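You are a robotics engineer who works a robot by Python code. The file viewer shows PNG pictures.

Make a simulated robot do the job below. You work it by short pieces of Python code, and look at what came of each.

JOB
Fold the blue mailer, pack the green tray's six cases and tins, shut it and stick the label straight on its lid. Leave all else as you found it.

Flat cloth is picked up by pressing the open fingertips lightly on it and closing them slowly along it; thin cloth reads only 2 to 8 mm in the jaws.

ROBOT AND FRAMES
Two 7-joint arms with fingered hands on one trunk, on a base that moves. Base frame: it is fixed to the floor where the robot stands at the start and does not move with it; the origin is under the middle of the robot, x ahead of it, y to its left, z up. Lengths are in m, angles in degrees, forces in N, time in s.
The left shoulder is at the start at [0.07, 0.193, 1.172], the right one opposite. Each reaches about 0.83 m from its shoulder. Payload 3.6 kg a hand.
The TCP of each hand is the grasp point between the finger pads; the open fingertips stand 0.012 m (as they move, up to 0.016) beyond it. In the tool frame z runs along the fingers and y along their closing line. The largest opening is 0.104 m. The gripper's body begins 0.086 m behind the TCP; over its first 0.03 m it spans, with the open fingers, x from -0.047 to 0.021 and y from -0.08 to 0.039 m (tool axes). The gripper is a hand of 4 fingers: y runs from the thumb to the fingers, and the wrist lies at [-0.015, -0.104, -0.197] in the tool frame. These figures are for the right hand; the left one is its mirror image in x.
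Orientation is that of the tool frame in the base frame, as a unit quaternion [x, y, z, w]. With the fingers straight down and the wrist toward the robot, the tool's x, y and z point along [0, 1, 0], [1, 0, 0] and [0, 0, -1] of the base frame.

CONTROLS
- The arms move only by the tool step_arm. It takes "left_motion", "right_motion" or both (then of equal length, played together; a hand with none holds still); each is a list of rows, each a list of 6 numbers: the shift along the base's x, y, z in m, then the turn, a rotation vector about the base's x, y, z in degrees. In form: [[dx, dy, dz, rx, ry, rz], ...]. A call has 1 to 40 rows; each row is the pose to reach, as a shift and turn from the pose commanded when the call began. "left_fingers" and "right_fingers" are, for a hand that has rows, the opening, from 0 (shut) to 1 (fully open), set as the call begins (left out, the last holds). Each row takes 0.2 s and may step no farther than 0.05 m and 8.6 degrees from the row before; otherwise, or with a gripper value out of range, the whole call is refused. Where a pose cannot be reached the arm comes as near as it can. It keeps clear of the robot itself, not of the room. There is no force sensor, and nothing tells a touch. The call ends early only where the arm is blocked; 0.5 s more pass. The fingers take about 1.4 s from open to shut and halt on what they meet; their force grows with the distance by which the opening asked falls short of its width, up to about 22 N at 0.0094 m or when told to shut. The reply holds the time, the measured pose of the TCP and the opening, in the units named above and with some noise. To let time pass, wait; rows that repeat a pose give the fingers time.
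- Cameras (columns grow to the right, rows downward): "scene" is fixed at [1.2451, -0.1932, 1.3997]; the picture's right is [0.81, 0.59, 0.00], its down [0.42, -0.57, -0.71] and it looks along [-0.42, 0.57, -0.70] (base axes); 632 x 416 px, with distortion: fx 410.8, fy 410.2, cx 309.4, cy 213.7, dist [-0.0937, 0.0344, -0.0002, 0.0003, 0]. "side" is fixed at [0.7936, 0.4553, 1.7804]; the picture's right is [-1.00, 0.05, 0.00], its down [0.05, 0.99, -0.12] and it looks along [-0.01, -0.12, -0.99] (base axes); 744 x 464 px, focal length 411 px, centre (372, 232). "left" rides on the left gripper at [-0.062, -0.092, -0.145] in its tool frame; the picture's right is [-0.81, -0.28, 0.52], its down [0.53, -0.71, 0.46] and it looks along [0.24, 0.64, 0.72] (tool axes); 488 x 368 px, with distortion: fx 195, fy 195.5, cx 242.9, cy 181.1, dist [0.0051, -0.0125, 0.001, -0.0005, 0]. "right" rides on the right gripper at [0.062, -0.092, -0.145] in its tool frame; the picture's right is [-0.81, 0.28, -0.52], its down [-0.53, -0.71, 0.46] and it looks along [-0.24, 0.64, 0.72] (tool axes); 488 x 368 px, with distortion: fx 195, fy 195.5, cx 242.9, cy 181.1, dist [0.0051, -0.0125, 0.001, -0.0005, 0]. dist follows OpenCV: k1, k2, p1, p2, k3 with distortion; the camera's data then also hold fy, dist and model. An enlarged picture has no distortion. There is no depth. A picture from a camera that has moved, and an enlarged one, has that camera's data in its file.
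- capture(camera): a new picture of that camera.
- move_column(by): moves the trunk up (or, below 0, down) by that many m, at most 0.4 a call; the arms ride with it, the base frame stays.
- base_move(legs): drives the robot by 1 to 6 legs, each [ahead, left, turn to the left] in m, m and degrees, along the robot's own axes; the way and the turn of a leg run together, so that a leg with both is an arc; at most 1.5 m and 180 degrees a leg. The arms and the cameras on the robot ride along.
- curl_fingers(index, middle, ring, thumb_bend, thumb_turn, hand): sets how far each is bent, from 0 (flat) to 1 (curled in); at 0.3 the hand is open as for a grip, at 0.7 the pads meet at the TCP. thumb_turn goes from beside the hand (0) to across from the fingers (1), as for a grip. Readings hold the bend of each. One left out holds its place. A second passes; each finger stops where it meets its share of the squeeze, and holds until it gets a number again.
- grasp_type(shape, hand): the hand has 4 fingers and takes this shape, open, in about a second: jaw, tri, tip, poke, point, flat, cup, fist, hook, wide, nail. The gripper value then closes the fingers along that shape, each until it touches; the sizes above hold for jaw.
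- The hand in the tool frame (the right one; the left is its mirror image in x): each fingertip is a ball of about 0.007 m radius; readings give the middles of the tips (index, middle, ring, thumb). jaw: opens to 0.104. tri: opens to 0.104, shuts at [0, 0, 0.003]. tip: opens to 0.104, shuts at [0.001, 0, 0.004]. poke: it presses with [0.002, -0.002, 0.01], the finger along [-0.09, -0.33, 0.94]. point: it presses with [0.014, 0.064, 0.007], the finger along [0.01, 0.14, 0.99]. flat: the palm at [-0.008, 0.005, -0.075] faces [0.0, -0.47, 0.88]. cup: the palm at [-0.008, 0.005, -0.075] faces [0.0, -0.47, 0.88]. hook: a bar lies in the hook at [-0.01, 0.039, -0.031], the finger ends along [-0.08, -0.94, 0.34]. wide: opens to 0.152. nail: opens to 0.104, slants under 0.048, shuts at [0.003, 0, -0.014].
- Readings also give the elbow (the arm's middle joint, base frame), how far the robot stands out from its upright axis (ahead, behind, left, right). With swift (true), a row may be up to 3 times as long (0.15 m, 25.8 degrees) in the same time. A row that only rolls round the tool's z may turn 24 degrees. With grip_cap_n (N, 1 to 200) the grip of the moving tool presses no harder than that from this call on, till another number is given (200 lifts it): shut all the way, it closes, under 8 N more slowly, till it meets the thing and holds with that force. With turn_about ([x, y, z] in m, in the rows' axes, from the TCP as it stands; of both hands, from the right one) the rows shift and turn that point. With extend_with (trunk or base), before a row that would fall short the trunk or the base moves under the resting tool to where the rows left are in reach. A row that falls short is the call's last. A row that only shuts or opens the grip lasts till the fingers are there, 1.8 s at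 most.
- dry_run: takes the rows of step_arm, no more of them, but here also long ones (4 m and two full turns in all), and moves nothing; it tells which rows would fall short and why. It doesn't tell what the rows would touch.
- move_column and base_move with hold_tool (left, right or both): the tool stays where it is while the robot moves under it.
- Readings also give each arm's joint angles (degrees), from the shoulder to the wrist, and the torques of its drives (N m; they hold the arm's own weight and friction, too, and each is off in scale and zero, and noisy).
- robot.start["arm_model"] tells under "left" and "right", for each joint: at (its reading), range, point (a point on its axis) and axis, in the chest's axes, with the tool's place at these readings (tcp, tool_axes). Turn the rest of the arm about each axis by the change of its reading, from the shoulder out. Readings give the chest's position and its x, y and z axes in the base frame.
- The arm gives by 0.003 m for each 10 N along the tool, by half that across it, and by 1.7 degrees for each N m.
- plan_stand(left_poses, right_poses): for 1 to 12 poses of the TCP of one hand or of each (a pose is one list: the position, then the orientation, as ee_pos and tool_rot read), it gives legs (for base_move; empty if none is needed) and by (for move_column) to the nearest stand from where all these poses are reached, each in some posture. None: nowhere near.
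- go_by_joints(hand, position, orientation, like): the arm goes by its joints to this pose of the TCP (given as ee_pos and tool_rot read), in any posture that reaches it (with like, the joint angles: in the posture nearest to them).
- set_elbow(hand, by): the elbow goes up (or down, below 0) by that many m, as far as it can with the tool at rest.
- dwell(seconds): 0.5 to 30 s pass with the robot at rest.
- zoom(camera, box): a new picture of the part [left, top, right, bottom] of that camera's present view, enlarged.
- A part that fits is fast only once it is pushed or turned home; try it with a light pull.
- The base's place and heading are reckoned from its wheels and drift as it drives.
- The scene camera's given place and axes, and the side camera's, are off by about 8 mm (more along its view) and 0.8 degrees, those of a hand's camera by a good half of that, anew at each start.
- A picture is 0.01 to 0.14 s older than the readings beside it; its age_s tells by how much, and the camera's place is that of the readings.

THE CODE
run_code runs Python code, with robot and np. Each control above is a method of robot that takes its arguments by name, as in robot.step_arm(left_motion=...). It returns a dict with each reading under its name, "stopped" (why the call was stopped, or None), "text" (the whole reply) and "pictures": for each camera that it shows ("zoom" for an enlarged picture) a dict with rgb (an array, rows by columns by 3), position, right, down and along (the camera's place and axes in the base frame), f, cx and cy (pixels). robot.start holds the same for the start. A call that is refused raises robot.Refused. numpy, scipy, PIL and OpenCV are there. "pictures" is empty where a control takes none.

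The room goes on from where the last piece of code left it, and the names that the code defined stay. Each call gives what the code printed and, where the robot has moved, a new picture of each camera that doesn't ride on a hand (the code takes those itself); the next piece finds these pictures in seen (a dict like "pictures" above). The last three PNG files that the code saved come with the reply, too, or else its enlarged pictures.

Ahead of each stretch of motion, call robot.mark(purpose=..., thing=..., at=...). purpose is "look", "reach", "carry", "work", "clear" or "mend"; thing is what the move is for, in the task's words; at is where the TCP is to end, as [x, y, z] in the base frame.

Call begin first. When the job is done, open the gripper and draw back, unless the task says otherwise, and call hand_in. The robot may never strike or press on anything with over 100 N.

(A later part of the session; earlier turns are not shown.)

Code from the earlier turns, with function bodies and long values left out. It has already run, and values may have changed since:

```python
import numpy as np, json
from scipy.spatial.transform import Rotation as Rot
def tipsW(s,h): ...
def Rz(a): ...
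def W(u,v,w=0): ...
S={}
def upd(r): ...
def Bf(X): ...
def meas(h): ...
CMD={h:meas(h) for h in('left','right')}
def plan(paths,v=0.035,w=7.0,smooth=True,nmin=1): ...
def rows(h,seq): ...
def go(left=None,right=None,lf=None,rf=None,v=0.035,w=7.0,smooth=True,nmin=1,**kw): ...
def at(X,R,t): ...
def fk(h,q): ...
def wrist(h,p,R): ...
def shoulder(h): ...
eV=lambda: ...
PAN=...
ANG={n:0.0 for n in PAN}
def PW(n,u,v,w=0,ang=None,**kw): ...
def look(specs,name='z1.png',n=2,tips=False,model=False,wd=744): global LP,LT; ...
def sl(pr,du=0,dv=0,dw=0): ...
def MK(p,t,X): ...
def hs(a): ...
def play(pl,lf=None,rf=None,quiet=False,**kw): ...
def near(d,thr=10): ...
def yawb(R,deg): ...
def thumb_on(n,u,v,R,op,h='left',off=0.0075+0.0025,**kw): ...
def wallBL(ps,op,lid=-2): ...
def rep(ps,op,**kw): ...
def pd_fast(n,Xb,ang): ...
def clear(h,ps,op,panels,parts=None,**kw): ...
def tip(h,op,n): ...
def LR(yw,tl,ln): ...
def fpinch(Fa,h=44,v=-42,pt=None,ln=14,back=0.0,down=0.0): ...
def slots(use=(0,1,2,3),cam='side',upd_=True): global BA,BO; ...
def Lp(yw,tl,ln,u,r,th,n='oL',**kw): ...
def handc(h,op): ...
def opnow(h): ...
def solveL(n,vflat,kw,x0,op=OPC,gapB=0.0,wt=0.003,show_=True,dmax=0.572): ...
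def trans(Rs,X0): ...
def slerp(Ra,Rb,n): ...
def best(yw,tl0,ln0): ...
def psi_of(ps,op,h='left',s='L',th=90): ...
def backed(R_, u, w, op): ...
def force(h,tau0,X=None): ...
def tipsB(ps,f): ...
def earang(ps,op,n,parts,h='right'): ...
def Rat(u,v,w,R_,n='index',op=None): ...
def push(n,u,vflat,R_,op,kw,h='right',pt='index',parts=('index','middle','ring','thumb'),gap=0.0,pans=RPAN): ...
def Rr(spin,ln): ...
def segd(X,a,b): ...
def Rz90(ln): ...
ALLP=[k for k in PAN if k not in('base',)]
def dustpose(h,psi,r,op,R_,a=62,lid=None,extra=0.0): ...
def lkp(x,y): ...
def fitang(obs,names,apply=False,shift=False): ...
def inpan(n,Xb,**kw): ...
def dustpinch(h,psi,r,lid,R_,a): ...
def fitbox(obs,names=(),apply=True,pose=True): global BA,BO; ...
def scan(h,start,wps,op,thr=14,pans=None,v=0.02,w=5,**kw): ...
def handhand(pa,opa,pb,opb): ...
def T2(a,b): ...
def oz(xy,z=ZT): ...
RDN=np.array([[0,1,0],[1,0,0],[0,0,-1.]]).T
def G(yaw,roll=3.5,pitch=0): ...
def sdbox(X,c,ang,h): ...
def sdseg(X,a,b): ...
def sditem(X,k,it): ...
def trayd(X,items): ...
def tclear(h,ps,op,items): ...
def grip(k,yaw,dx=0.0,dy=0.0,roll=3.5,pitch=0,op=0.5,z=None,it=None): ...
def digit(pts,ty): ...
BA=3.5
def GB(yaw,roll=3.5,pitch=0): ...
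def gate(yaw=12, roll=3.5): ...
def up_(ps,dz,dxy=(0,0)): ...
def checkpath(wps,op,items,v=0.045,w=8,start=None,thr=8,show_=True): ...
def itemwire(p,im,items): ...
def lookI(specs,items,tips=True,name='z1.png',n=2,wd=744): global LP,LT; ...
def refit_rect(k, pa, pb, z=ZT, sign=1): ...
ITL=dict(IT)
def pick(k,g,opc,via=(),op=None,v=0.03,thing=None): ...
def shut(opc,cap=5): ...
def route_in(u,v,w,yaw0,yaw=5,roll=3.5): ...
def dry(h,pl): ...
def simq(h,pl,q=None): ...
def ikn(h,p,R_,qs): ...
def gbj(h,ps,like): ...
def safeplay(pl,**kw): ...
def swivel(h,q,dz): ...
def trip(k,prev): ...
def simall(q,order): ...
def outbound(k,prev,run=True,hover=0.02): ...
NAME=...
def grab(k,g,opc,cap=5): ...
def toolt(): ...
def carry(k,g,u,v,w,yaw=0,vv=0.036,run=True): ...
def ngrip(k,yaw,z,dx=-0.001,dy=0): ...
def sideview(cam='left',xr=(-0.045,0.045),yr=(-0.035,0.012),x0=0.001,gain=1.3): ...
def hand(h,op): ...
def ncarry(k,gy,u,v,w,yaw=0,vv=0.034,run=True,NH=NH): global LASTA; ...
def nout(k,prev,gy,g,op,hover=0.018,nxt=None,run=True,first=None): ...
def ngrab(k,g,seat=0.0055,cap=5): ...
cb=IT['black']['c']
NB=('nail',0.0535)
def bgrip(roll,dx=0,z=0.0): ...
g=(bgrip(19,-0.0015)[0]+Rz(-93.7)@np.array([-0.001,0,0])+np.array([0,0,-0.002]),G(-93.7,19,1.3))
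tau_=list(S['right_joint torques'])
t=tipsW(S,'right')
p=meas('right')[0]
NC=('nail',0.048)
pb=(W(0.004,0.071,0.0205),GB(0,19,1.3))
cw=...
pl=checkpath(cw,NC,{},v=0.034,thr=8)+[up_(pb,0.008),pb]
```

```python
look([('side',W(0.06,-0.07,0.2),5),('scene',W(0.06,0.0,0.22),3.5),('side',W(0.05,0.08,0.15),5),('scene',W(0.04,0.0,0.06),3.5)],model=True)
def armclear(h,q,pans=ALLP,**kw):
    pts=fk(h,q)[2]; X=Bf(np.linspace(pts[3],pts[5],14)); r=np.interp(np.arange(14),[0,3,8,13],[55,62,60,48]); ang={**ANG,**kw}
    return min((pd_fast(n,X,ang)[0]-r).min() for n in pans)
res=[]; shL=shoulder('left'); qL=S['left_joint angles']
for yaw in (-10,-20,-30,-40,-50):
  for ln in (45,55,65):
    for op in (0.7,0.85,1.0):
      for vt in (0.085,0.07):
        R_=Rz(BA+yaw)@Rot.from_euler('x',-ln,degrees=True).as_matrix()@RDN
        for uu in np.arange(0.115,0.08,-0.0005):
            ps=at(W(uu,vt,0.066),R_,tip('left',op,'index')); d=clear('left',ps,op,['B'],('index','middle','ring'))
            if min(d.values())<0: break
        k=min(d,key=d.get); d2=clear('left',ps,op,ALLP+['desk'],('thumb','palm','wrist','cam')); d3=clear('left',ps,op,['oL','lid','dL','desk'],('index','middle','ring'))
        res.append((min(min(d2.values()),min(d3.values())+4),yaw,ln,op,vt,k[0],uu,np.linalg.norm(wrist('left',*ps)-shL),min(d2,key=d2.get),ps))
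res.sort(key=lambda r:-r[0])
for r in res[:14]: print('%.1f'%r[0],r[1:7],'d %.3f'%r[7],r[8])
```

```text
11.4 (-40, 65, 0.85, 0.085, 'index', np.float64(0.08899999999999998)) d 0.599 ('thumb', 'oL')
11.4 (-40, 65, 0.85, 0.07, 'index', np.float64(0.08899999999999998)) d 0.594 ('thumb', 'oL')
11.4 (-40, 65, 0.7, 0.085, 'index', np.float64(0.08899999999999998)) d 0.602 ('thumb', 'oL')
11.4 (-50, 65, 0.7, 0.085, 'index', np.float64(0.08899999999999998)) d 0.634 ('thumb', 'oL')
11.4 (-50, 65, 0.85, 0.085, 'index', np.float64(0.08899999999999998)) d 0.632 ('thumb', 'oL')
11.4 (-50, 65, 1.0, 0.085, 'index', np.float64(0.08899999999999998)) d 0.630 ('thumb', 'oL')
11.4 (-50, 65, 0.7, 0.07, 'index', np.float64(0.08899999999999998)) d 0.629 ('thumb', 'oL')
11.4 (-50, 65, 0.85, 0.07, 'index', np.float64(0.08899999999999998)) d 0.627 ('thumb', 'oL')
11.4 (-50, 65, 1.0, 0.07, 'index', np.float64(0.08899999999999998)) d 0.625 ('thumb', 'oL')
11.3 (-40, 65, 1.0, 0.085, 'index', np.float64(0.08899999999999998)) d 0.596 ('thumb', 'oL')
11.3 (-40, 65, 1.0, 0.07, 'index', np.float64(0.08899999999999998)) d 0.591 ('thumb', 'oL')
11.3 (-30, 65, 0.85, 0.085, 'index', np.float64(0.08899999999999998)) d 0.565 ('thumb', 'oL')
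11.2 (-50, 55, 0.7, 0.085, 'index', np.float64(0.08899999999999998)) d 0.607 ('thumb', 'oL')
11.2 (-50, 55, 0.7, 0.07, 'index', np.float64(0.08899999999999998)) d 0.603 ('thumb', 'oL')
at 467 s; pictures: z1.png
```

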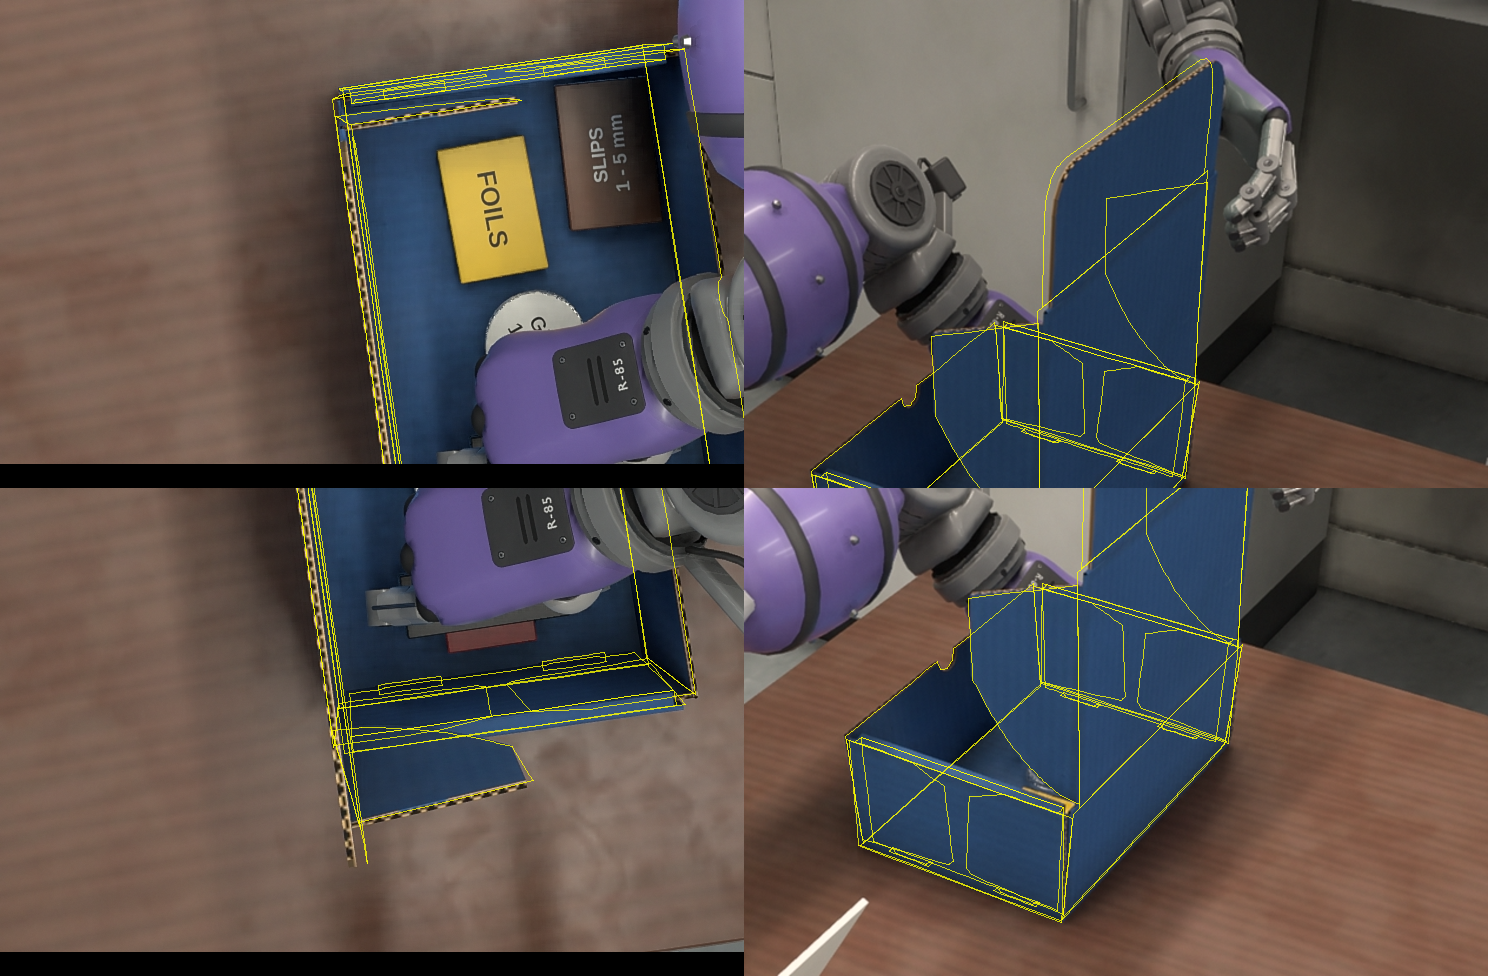

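```python
ANG.update(lid=5.2,T=-2.0)
for r in sorted([r for r in res if r[0]>7],key=lambda r:r[7])[:6]: print('%.1f'%r[0],r[1:7],'d %.3f'%r[7],r[8],(Bf(r[9][0])*1000).round())
def Rv(deg): return Rot.from_rotvec(-eV()*np.radians(deg)).as_matrix()   # >0: top goes toward the robot
def tuckpinch(psi,hrot,lid=5.2,r=57,v=-15,roll=35):
    R_=Rv(hrot)@GB(0,roll,0)
    return PW('T',306.8+r,v,-1.1,T=psi,lid=lid),R_
TK=[tuckpinch(*a) for a in ((-2,0),(10,12,8),(30,29,7),(55,50,5),(78,71,4),(97,88,4))]
for ps,psi,lid in zip(TK,(-2,10,30,55,78,97),(5.2,8,7,5,4,4)):
    print((Bf(ps[0])*1000).round(),ps[1][:,2].round(2),near(clear('right',ps,0.03,[p for p in ALLP if p!='T']+['desk'],T=psi,lid=lid),30),'d %.3f'%np.linalg.norm(wrist('right',*ps)-shoulder('right')))
```

```text
9.2 (-30, 45, 1.0, 0.085, 'index', np.float64(0.08899999999999998)) d 0.506 ('thumb', 'oL') [ 41. 121.  64.]
9.8 (-30, 45, 0.85, 0.085, 'index', np.float64(0.08899999999999998)) d 0.510 ('thumb', 'oL') [ 48. 117.  64.]
10.3 (-30, 55, 1.0, 0.085, 'index', np.float64(0.08899999999999998)) d 0.535 ('thumb', 'oL') [ 41. 120.  63.]
9.8 (-40, 45, 1.0, 0.07, 'index', np.float64(0.08899999999999998)) d 0.535 ('thumb', 'oL') [ 48. 113.  64.]
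10.7 (-30, 55, 0.85, 0.085, 'index', np.float64(0.08899999999999998)) d 0.538 ('thumb', 'oL') [ 48. 116.  63.]
10.2 (-40, 45, 0.85, 0.07, 'index', np.float64(0.08899999999999998)) d 0.538 ('thumb', 'oL') [ 54. 108.  64.]
[ 80. -15. 286.] [-0.05  0.57 -0.82] {} d 0.389
[ 58. -15. 284.] [ 0.12  0.59 -0.8 ] {} d 0.342
[ 43. -15. 277.] [ 0.34  0.61 -0.72] {} d 0.307
[ 32. -15. 261.] [ 0.57  0.63 -0.53] {} d 0.311
[ 26. -15. 241.] [ 0.72  0.64 -0.27] {} d 0.361
[ 25. -15. 222.] [ 0.76  0.64 -0.03] {'wrist/F': 18.9, 'wrist/eFR': 20.3, 'wrist/oR': 21.4, 'wrist/sR': 24.3, 'wrist/iR': 26.8} d 0.423
at 467 s; pictures: none, as the robot has not moved
```

```python
RBs=Rz(BA-30)@Rot.from_euler('x',-45,degrees=True).as_matrix()@RDN; OPB=0.9
BS=at(W(0.0915,0.085,0.066),RBs,tip('left',OPB,'index'))
Lw=[(BS[0]+Rz(BA)@np.array([0.004,0.070,0.042]),sl(CMD['left'][1],RBs,0.7) if False else RBs),(BS[0]+Rz(BA)@np.array([0.010,0.025,0.008]),RBs),BS]
scan('left',CMD['left'],Lw,OPB,thr=12)
sv=CMD['right']; rel_=[up_(sv,0.0005),up_(sv,0.003),up_(sv,0.010)]
Rw=[(W(0.002,0.066,0.085),GB(0,19,1)),(W(-0.022,0.040,0.135),GB(0,23,0)),(W(-0.030,0.0,0.20),GB(0,30,0)),(W(-0.018,-0.030,0.275),GB(0,35,0))]
scan('right',rel_[-1],Rw,NB,thr=10)
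Rw2=[(W(0.015,-0.045,0.335),GB(0,35,0)),(W(0.068,-0.044,0.336),GB(0,35,0)),(TK[0][0]-TK[0][1][:,2]*0.022,TK[0][1])]
scan('right',Rw[-1],Rw2+[TK[0]],0.45,thr=10)
CMD['right']=rel_[-1]; pl=plan({'left':Lw,'right':Rw},0.032,7,True,1); CMD['right']=sv
t=robot.dry_run(left_motion=rows('left',pl['left']),right_motion=rows('right',pl['right']))['text']; print(t[:300])
print(dry('right',pl['right']+Rw2+TK)); q=simq('left',pl['left'])[-1][0]; print(q.round(),'forearm clear',armclear('left',q))
```

```text
left [ 59. 152.  77.] {'index/B': 11.9}
left [ 56. 135.  69.] {'index/B': 9.9, 'index/lid': 11.6}
left [ 48. 118.  64.] {'index/B': 2.2, 'middle/B': 9.0, 'index/lid': 7.6}
right [ 54. -46. 336.] {'ring/T': 8.8}
every row is in reach
left fingertips at the last pose, as now bent (base frame): [[0.768, 0.685, 0.808], [0.773, 0.696, 0.797], [0.779, 0.708, 0.788], [0.709, 0.717, 0.805]]
right fingertips at the last pose, as now bent (base frame): [[0.73, 0.556, 1.016], [0.689, 0.512, 1.059], [0.688, 0.495, 1.0
every row is in reach
[-54. 141.  15.  75.  46.  50.  94.] forearm clear 140.828536719596
at 467 s; pictures: scene, side
```

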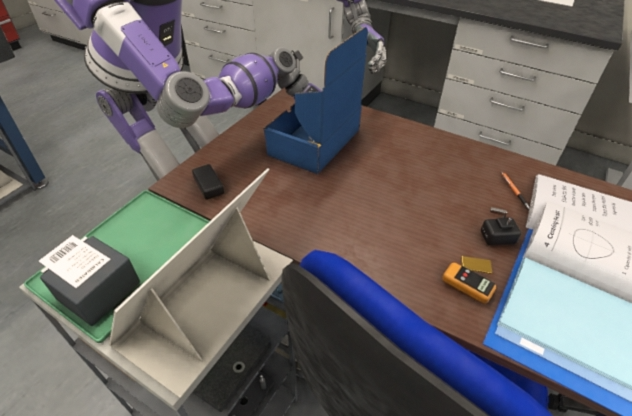

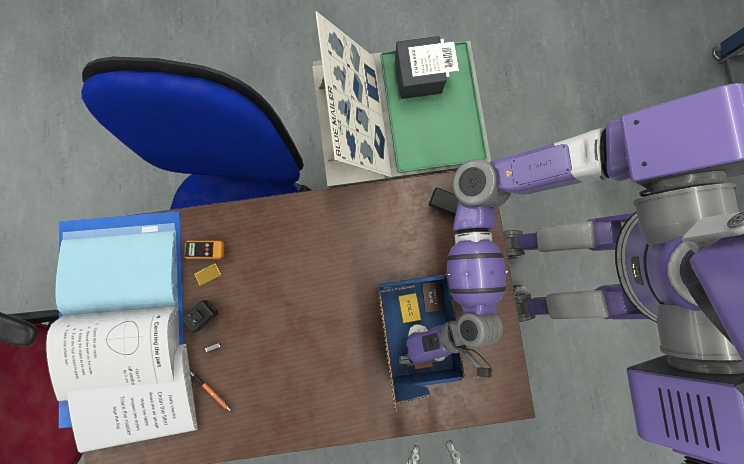

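```python
MK('clear',NAME['black'],Rw[0]); play({'right':rel_},rf=0.84,quiet=True)
MK('reach','blue mailer: tuck flap (right hand), back corner (left hand)',TK[0]); play(pl,lf=OPB)
upd(robot.grasp_type(shape='jaw',hand='right'))
go(right=Rw2,rf=0.45,v=0.03,grip_cap_n=200)
look([('side',W(0.06,-0.02,0.28),5),('scene',W(0.07,0.0,0.25),3.5),('side',W(0.03,0.06,0.05),5),('left',W(0.07,0.09,0.06),1.5)],model=True,tips=True)
```

```text
left tcp [ 50.1 115.   64.2] err [ 1.7 -2.9 -0.3] 0.9 deg open 0.0964 tips [[94.2, 81.5, 66.0], [100.2, 93.0, 53.6], [105.5, 104.9, 43.2], [0.3, 140.1, 62.4]] 
   q [-55.0, 140.0, 17.3, 75.3, 43.8, 48.5, 96.1] tau [14.03, 0.6, 3.19, -2.05, 0.39, 0.79, 0.01] elbow [-130.  302.  434.]
right tcp [-20.8 -28.9 273.3] err [-2.8  1.1 -1.7] 0.8 deg open 0.0867 tips [[29.9, -26.8, 269.8], [-24.3, -63.1, 306.9], [-28.5, -81.2, 305.4], [-72.0, -27.1, 271.3]] 
   q [89.1, 30.3, -61.0, 133.5, 41.4, -85.2, 97.0] tau [11.08, -0.52, 7.39, 3.11, -0.82, 0.51, 0.0] elbow [-144. -411.  306.]
right tcp [ 79.  -26.2 305.2] err [-0.5  1.4  0.9] 0.5 deg open 0.0462 tips [[109.2, -19.2, 305.1], [108.9, -32.9, 295.5], [110.5, -48.6, 289.9], [49.3, -24.6, 303.4]] 
   q [94.7, 25.6, -56.8, 111.5, 49.0, -77.4, 82.4] tau [13.63, 0.22, 7.55, 3.27, -0.69, 0.61, 0.06] elbow [-119. -396.  332.]
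at 474 s; pictures: scene, side, z1.png
```

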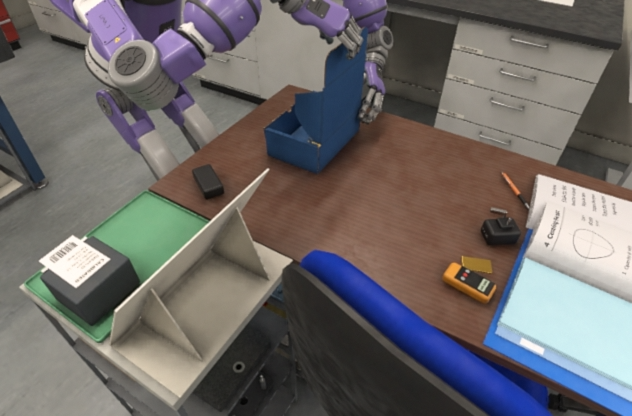

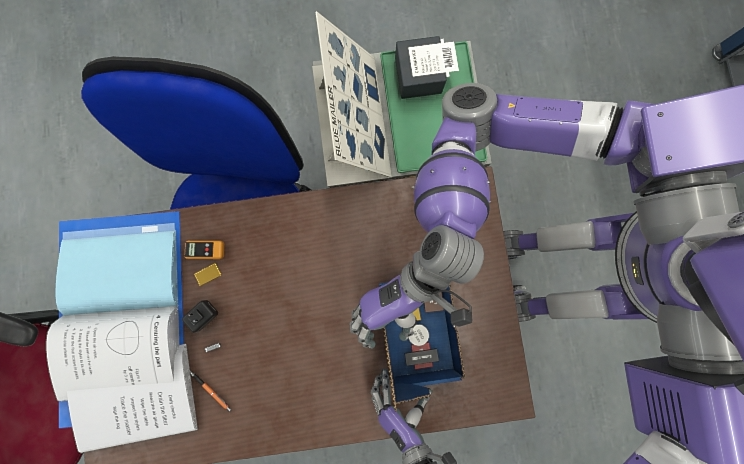

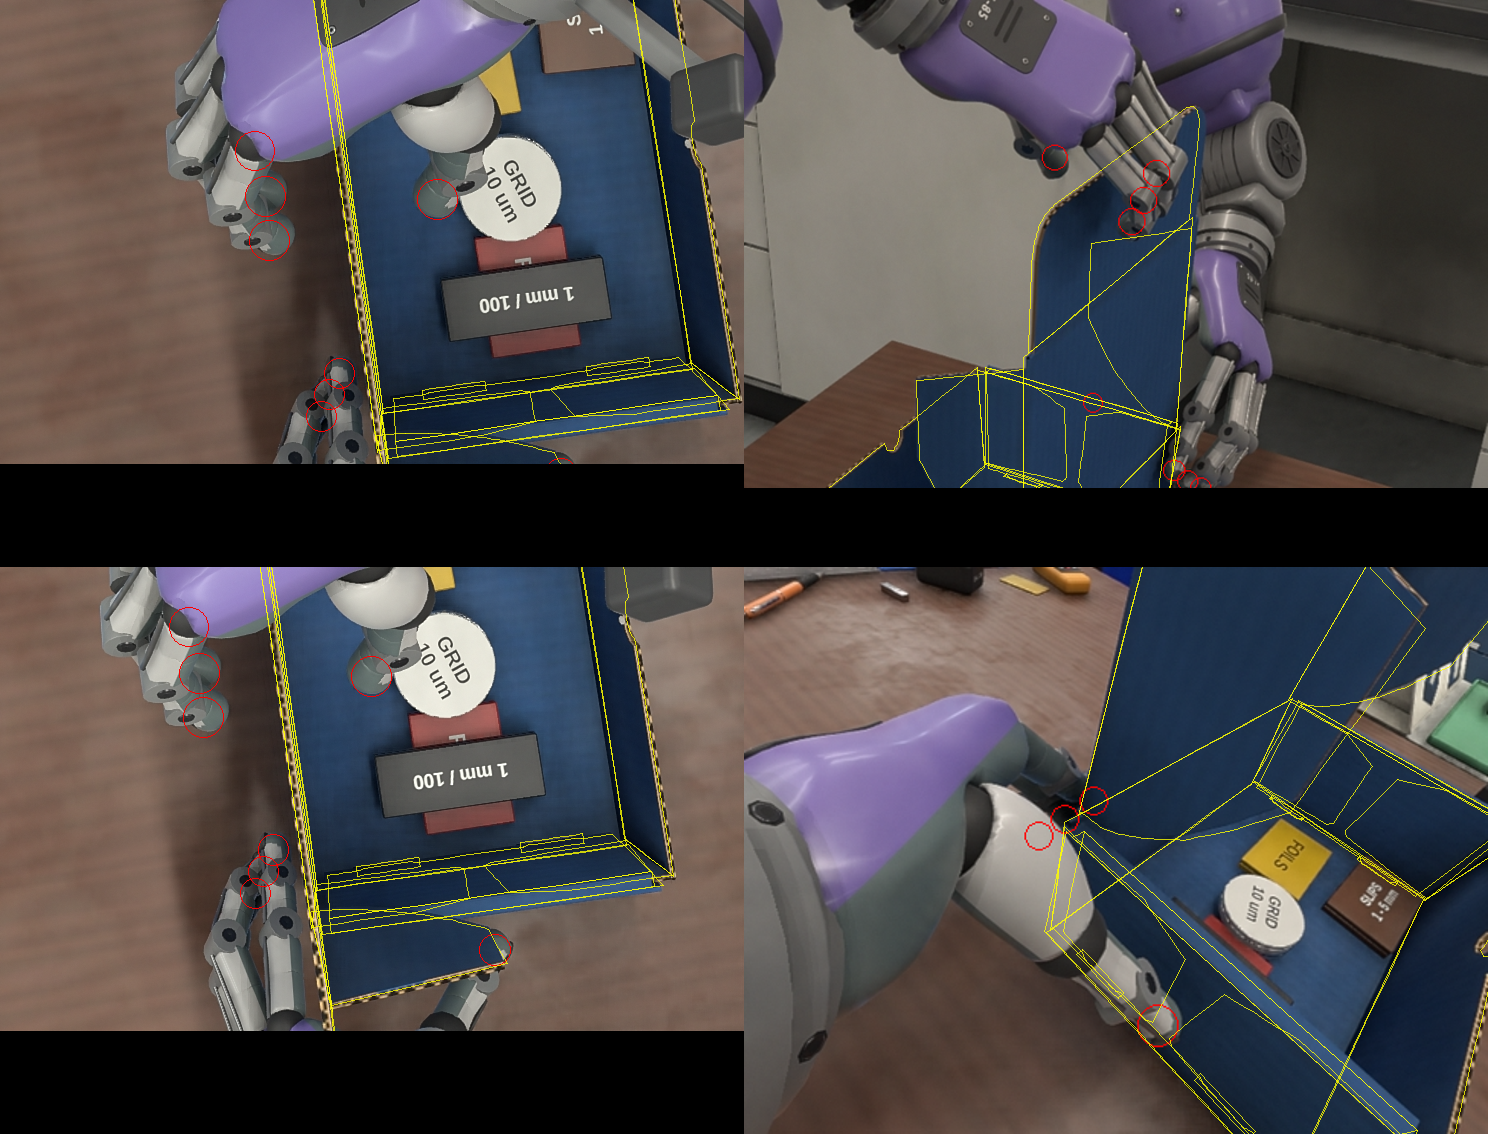

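```python
print(meas('right'), meas('left'))
print(CMD)
print(len(TK), TK[0], TK[-1])
print(ANG)
```

```text
(array([0.7846, 0.5643, 1.0471]), array([[-0.077 ,  0.9957, -0.052 ],
       [ 0.8204,  0.093 ,  0.5641],
       [ 0.5665,  0.0008, -0.8241]])) (array([0.7433, 0.7024, 0.8062]), array([[ 0.2869,  0.9125, -0.2916],
       [ 0.6383, -0.4091, -0.6521],
       [-0.7144,  0.001 , -0.6998]]))
{'left': (array([0.7412, 0.7051, 0.8064]), array([[ 0.2975,  0.9072, -0.2975],
       [ 0.6415, -0.4207, -0.6415],
       [-0.7071,  0.    , -0.7071]])), 'right': (array([0.7852, 0.5629, 1.0462]), array([[-0.0731,  0.996 , -0.0512],
       [ 0.8159,  0.0893,  0.5713],
       [ 0.5736,  0.    , -0.8192]]))}
6 (array([0.7841, 0.5755, 1.0282]), array([[-0.0731,  0.996 , -0.0512],
       [ 0.8159,  0.0893,  0.5713],
       [ 0.5736,  0.    , -0.8192]])) (array([0.7301, 0.5707, 0.9643]), array([[-0.6441,  0.0348,  0.7642],
       [ 0.7647,  0.0031,  0.6444],
       [ 0.02  ,  0.9994, -0.0286]]))
{'base': 0.0, 'F': 85.2952716744145, 'B': 86, 'lid': 5.2, 'T': -2.0, 'eFL': 90, 'eBL': 90, 'dL': 88.62411359374349, 'oL': 90, 'sL': 90, 'iL': 90, 'eFR': 90, 'eBR': 90, 'dR': 90.65219074374149, 'oR': 90, 'sR': 90, 'iR': 90}
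at 474 s; pictures: none, as the robot has not moved
```

```python
X=W(0.05,0,0.2)
look([('scene',X,2),('side',X,2.5),('right',X,1),('left',X,1)],tips=True,model=True)
for p_ in TK: print((Bf(p_[0])*1000).round(0))
print(PAN.keys())
```

```text
[ 80. -15. 286.]
[ 58. -15. 284.]
[ 43. -15. 277.]
[ 32. -15. 261.]
[ 26. -15. 241.]
[ 25. -15. 222.]
dict_keys(['base', 'F', 'B', 'lid', 'T', 'eFL', 'eBL', 'dL', 'oL', 'sL', 'iL', 'eFR', 'eBR', 'dR', 'oR', 'sR', 'iR'])
at 474 s; pictures: z1.png
```

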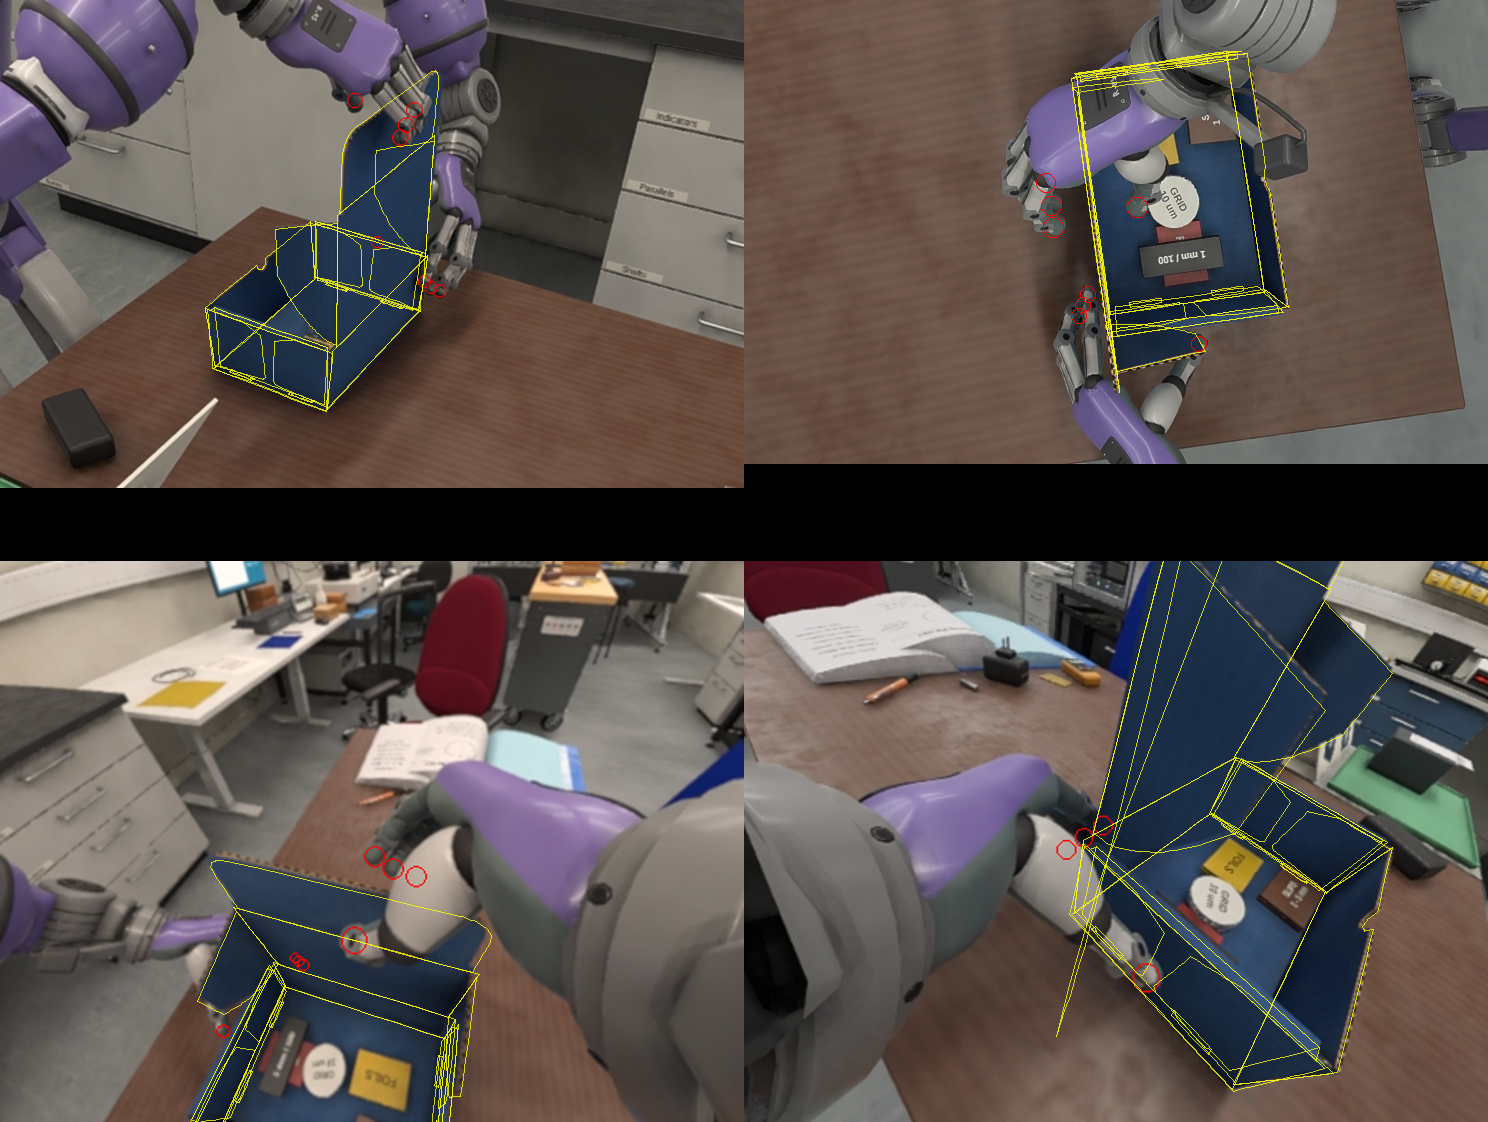

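```python
MK('reach','tuck flap of the blue mailer',TK[0])
go(right=[TK[0]],rf=0.25,quiet=True)
tau0R=list(S['right_joint torques'])
play({'right':[TK[0]]},rf=0.0,quiet=True)
print(S['right_gripper'] if 'right_gripper' in S else [k for k in S if 'right' in k])
X=W(0.05,0,0.25)
look([('scene',X,3),('side',X,3)],tips=True,model=True)
pl=plan({'right':TK[1:]},0.03,7,True,1); print(len(pl['right']),dry('right',pl['right']))
```

```text
['right_ee_pos', 'right_tool_rot', 'right_opening', 'right_shape', 'right_bend', 'right_fingertips', 'right_joint angles', 'right_joint torques', 'right_elbow', "right joints allow a turn about the tool's z of", 'right hand out of reach, approached as far as the arm can']
13 every row is in reach
at 476 s; pictures: scene, side, z1.png
```

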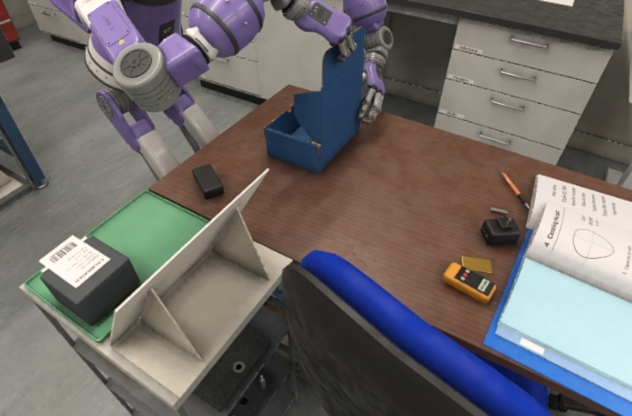

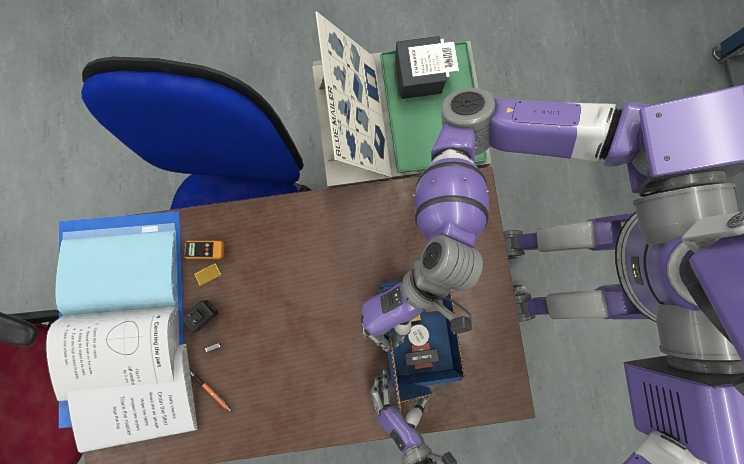

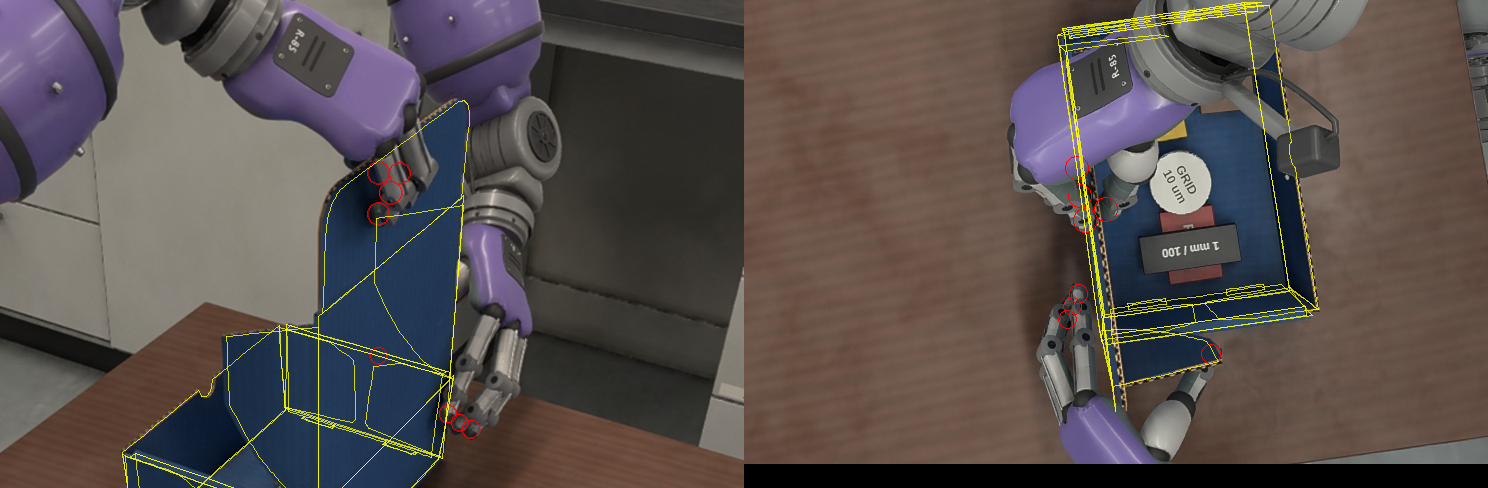

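```python
print(S['right_opening'], force('right',tau0R))
MK('work','tuck flap of the blue mailer',TK[-1])
seq=pl['right']
play({'right':seq[:9]},quiet=True)
print(S['right_opening'], force('right',tau0R), (Bf(meas('right')[0])*1000).round(0))
X=W(0.05,0,0.2)
look([('scene',X,3),('side',X,3),('left',X,1),('right',X,1)],tips=True,model=False)
```

```text
0.0 [ 0.3  0.4 -0.9]
0.0 [-17.9 -13.8 -10.8] [ 26. -16. 258.]
at 479 s; pictures: scene, side, z1.png
```

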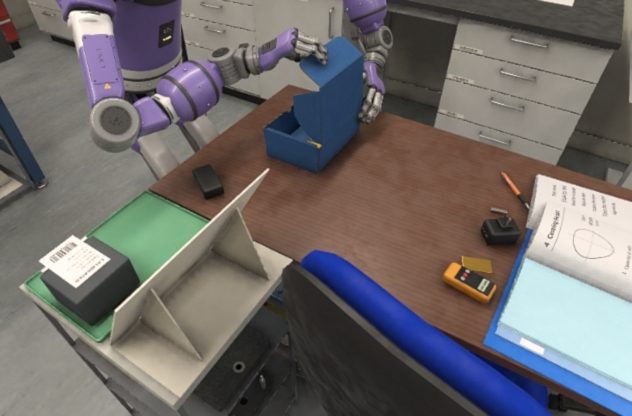

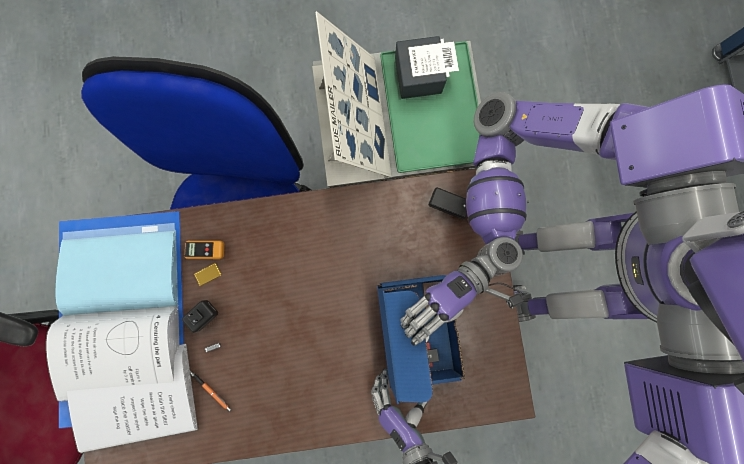

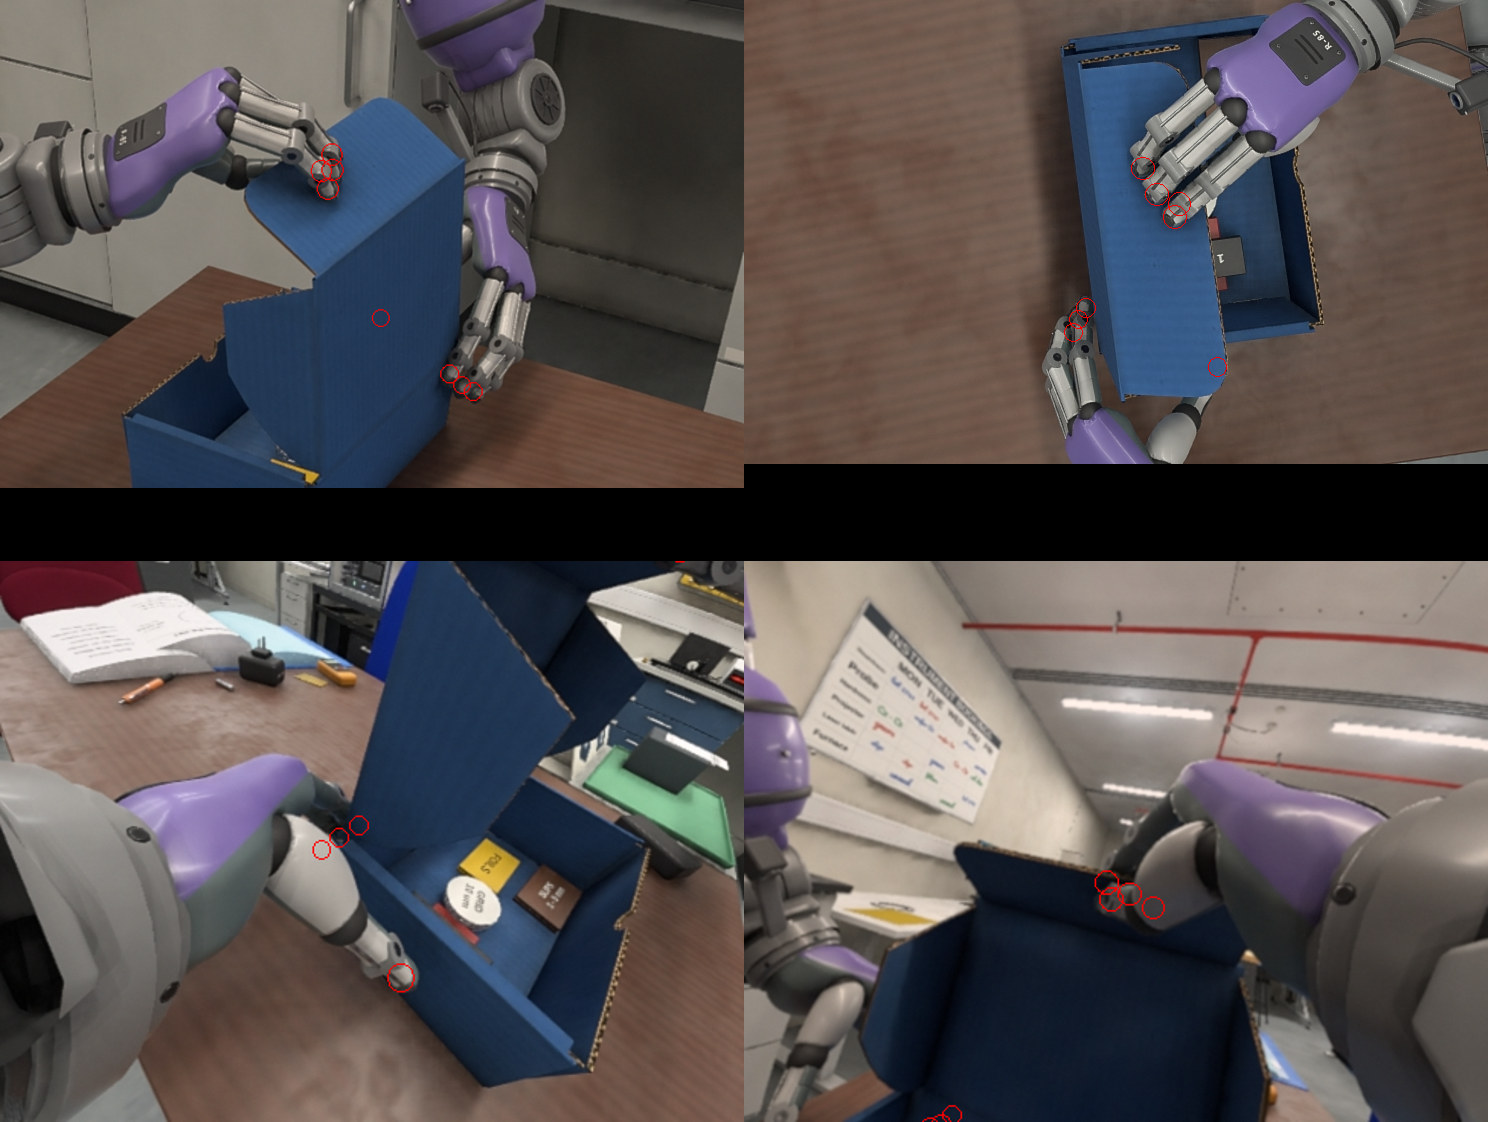

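```python
play({'right':seq[9:]},quiet=True)
print(S['right_opening'], (Bf(meas('right')[0])*1000).round(0), S['right_joint angles'])
X=W(0.05,0,0.16)
ANG['T']=97
look([('scene',X,3),('side',X,3),('left',X,1),('right',X,1)],tips=True,model=True)
```

```text
0.0 [ 24. -15. 228.] [61.2, 29.0, -81.7, 102.8, -105.8, -57.8, 133.7]
at 480 s; pictures: scene, side, z1.png
```

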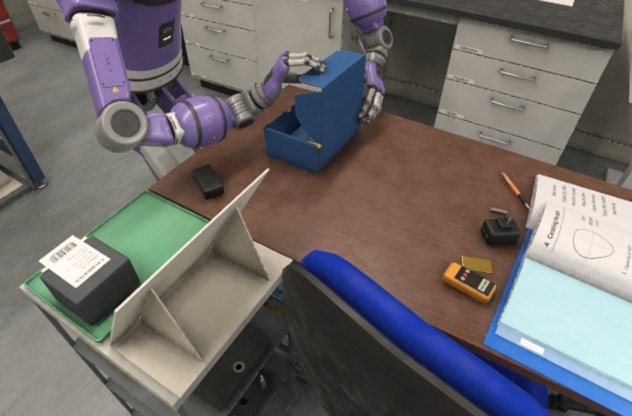

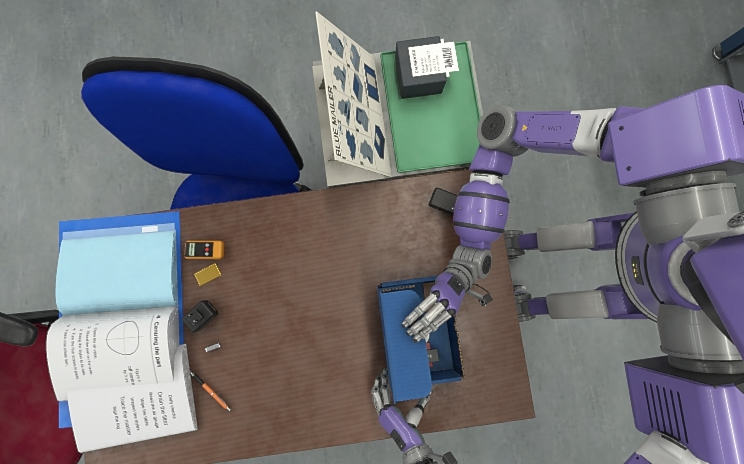

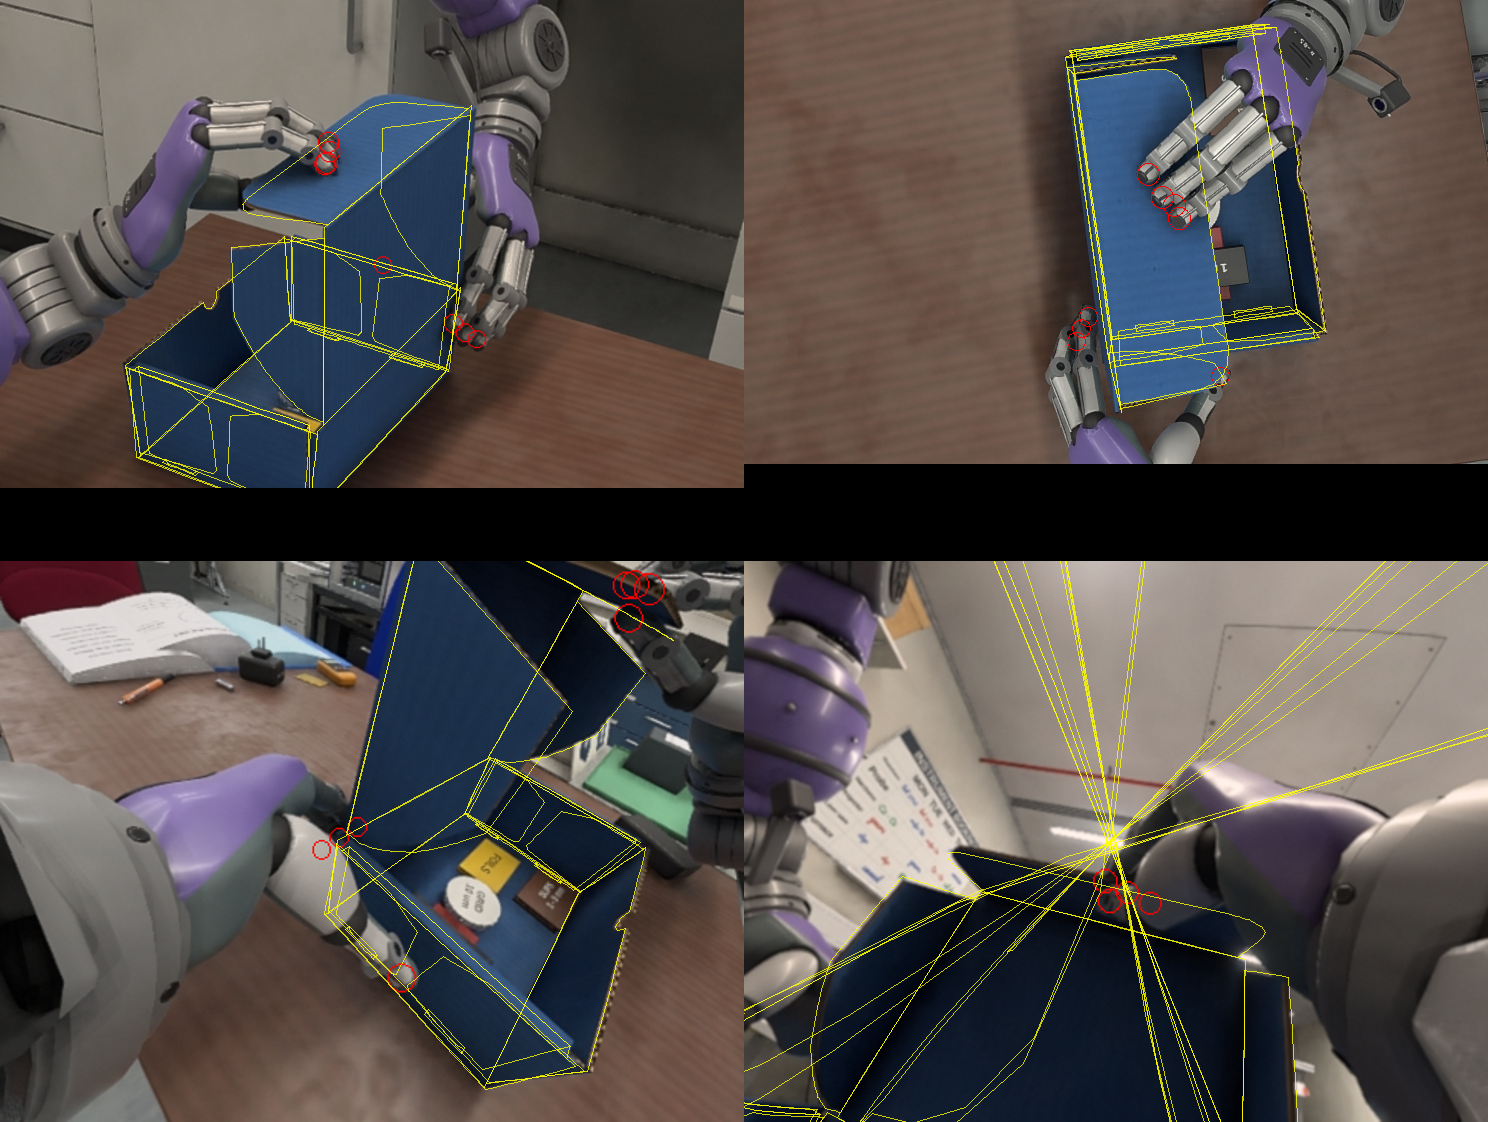

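```python
print(list(handc('right',0.6)))
for op in (0.4,0.6,0.8,1.0):
    print(op,[ (n,(tip('right',op,n)*1000).round(0).tolist()) for n in handc('right',op) if n[-1].isdigit() or True][:20])
print((Bf(tipsW(S,'left'))*1000).round(0))
```

```text
['index', 'middle', 'ring', 'thumb', 'palm', 'wrist', 'cam']
0.4 [('index', [6.0, 28.0, 4.0]), ('middle', [-11.0, 28.0, 4.0]), ('ring', [-28.0, 28.0, -0.0]), ('thumb', [0.0, -28.0, 3.0]), ('palm', [-12.0, 18.0, -88.0]), ('wrist', [-15.0, -104.0, -197.0]), ('cam', [40.0, -92.0, -160.0])]
0.6 [('index', [6.0, 38.0, 4.0]), ('middle', [-11.0, 38.0, 4.0]), ('ring', [-28.0, 38.0, -0.0]), ('thumb', [0.0, -39.0, 3.0]), ('palm', [-12.0, 18.0, -88.0]), ('wrist', [-15.0, -104.0, -197.0]), ('cam', [40.0, -92.0, -160.0])]
0.8 [('index', [6.0, 49.0, 4.0]), ('middle', [-11.0, 49.0, 4.0]), ('ring', [-28.0, 49.0, -0.0]), ('thumb', [0.0, -49.0, 3.0]), ('palm', [-12.0, 18.0, -88.0]), ('wrist', [-15.0, -104.0, -197.0]), ('cam', [40.0, -92.0, -160.0])]
1.0 [('index', [6.0, 59.0, 4.0]), ('middle', [-11.0, 59.0, 4.0]), ('ring', [-28.0, 59.0, -0.0]), ('thumb', [0.0, -60.0, 3.0]), ('palm', [-12.0, 18.0, -88.0]), ('wrist', [-15.0, -104.0, -197.0]), ('cam', [40.0, -92.0, -160.0])]
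[[ 92.  82.  67.]
 [ 99.  93.  55.]
 [104. 105.  45.]
 [ -1. 140.  64.]]
at 480 s; pictures: none, as the robot has not moved
```

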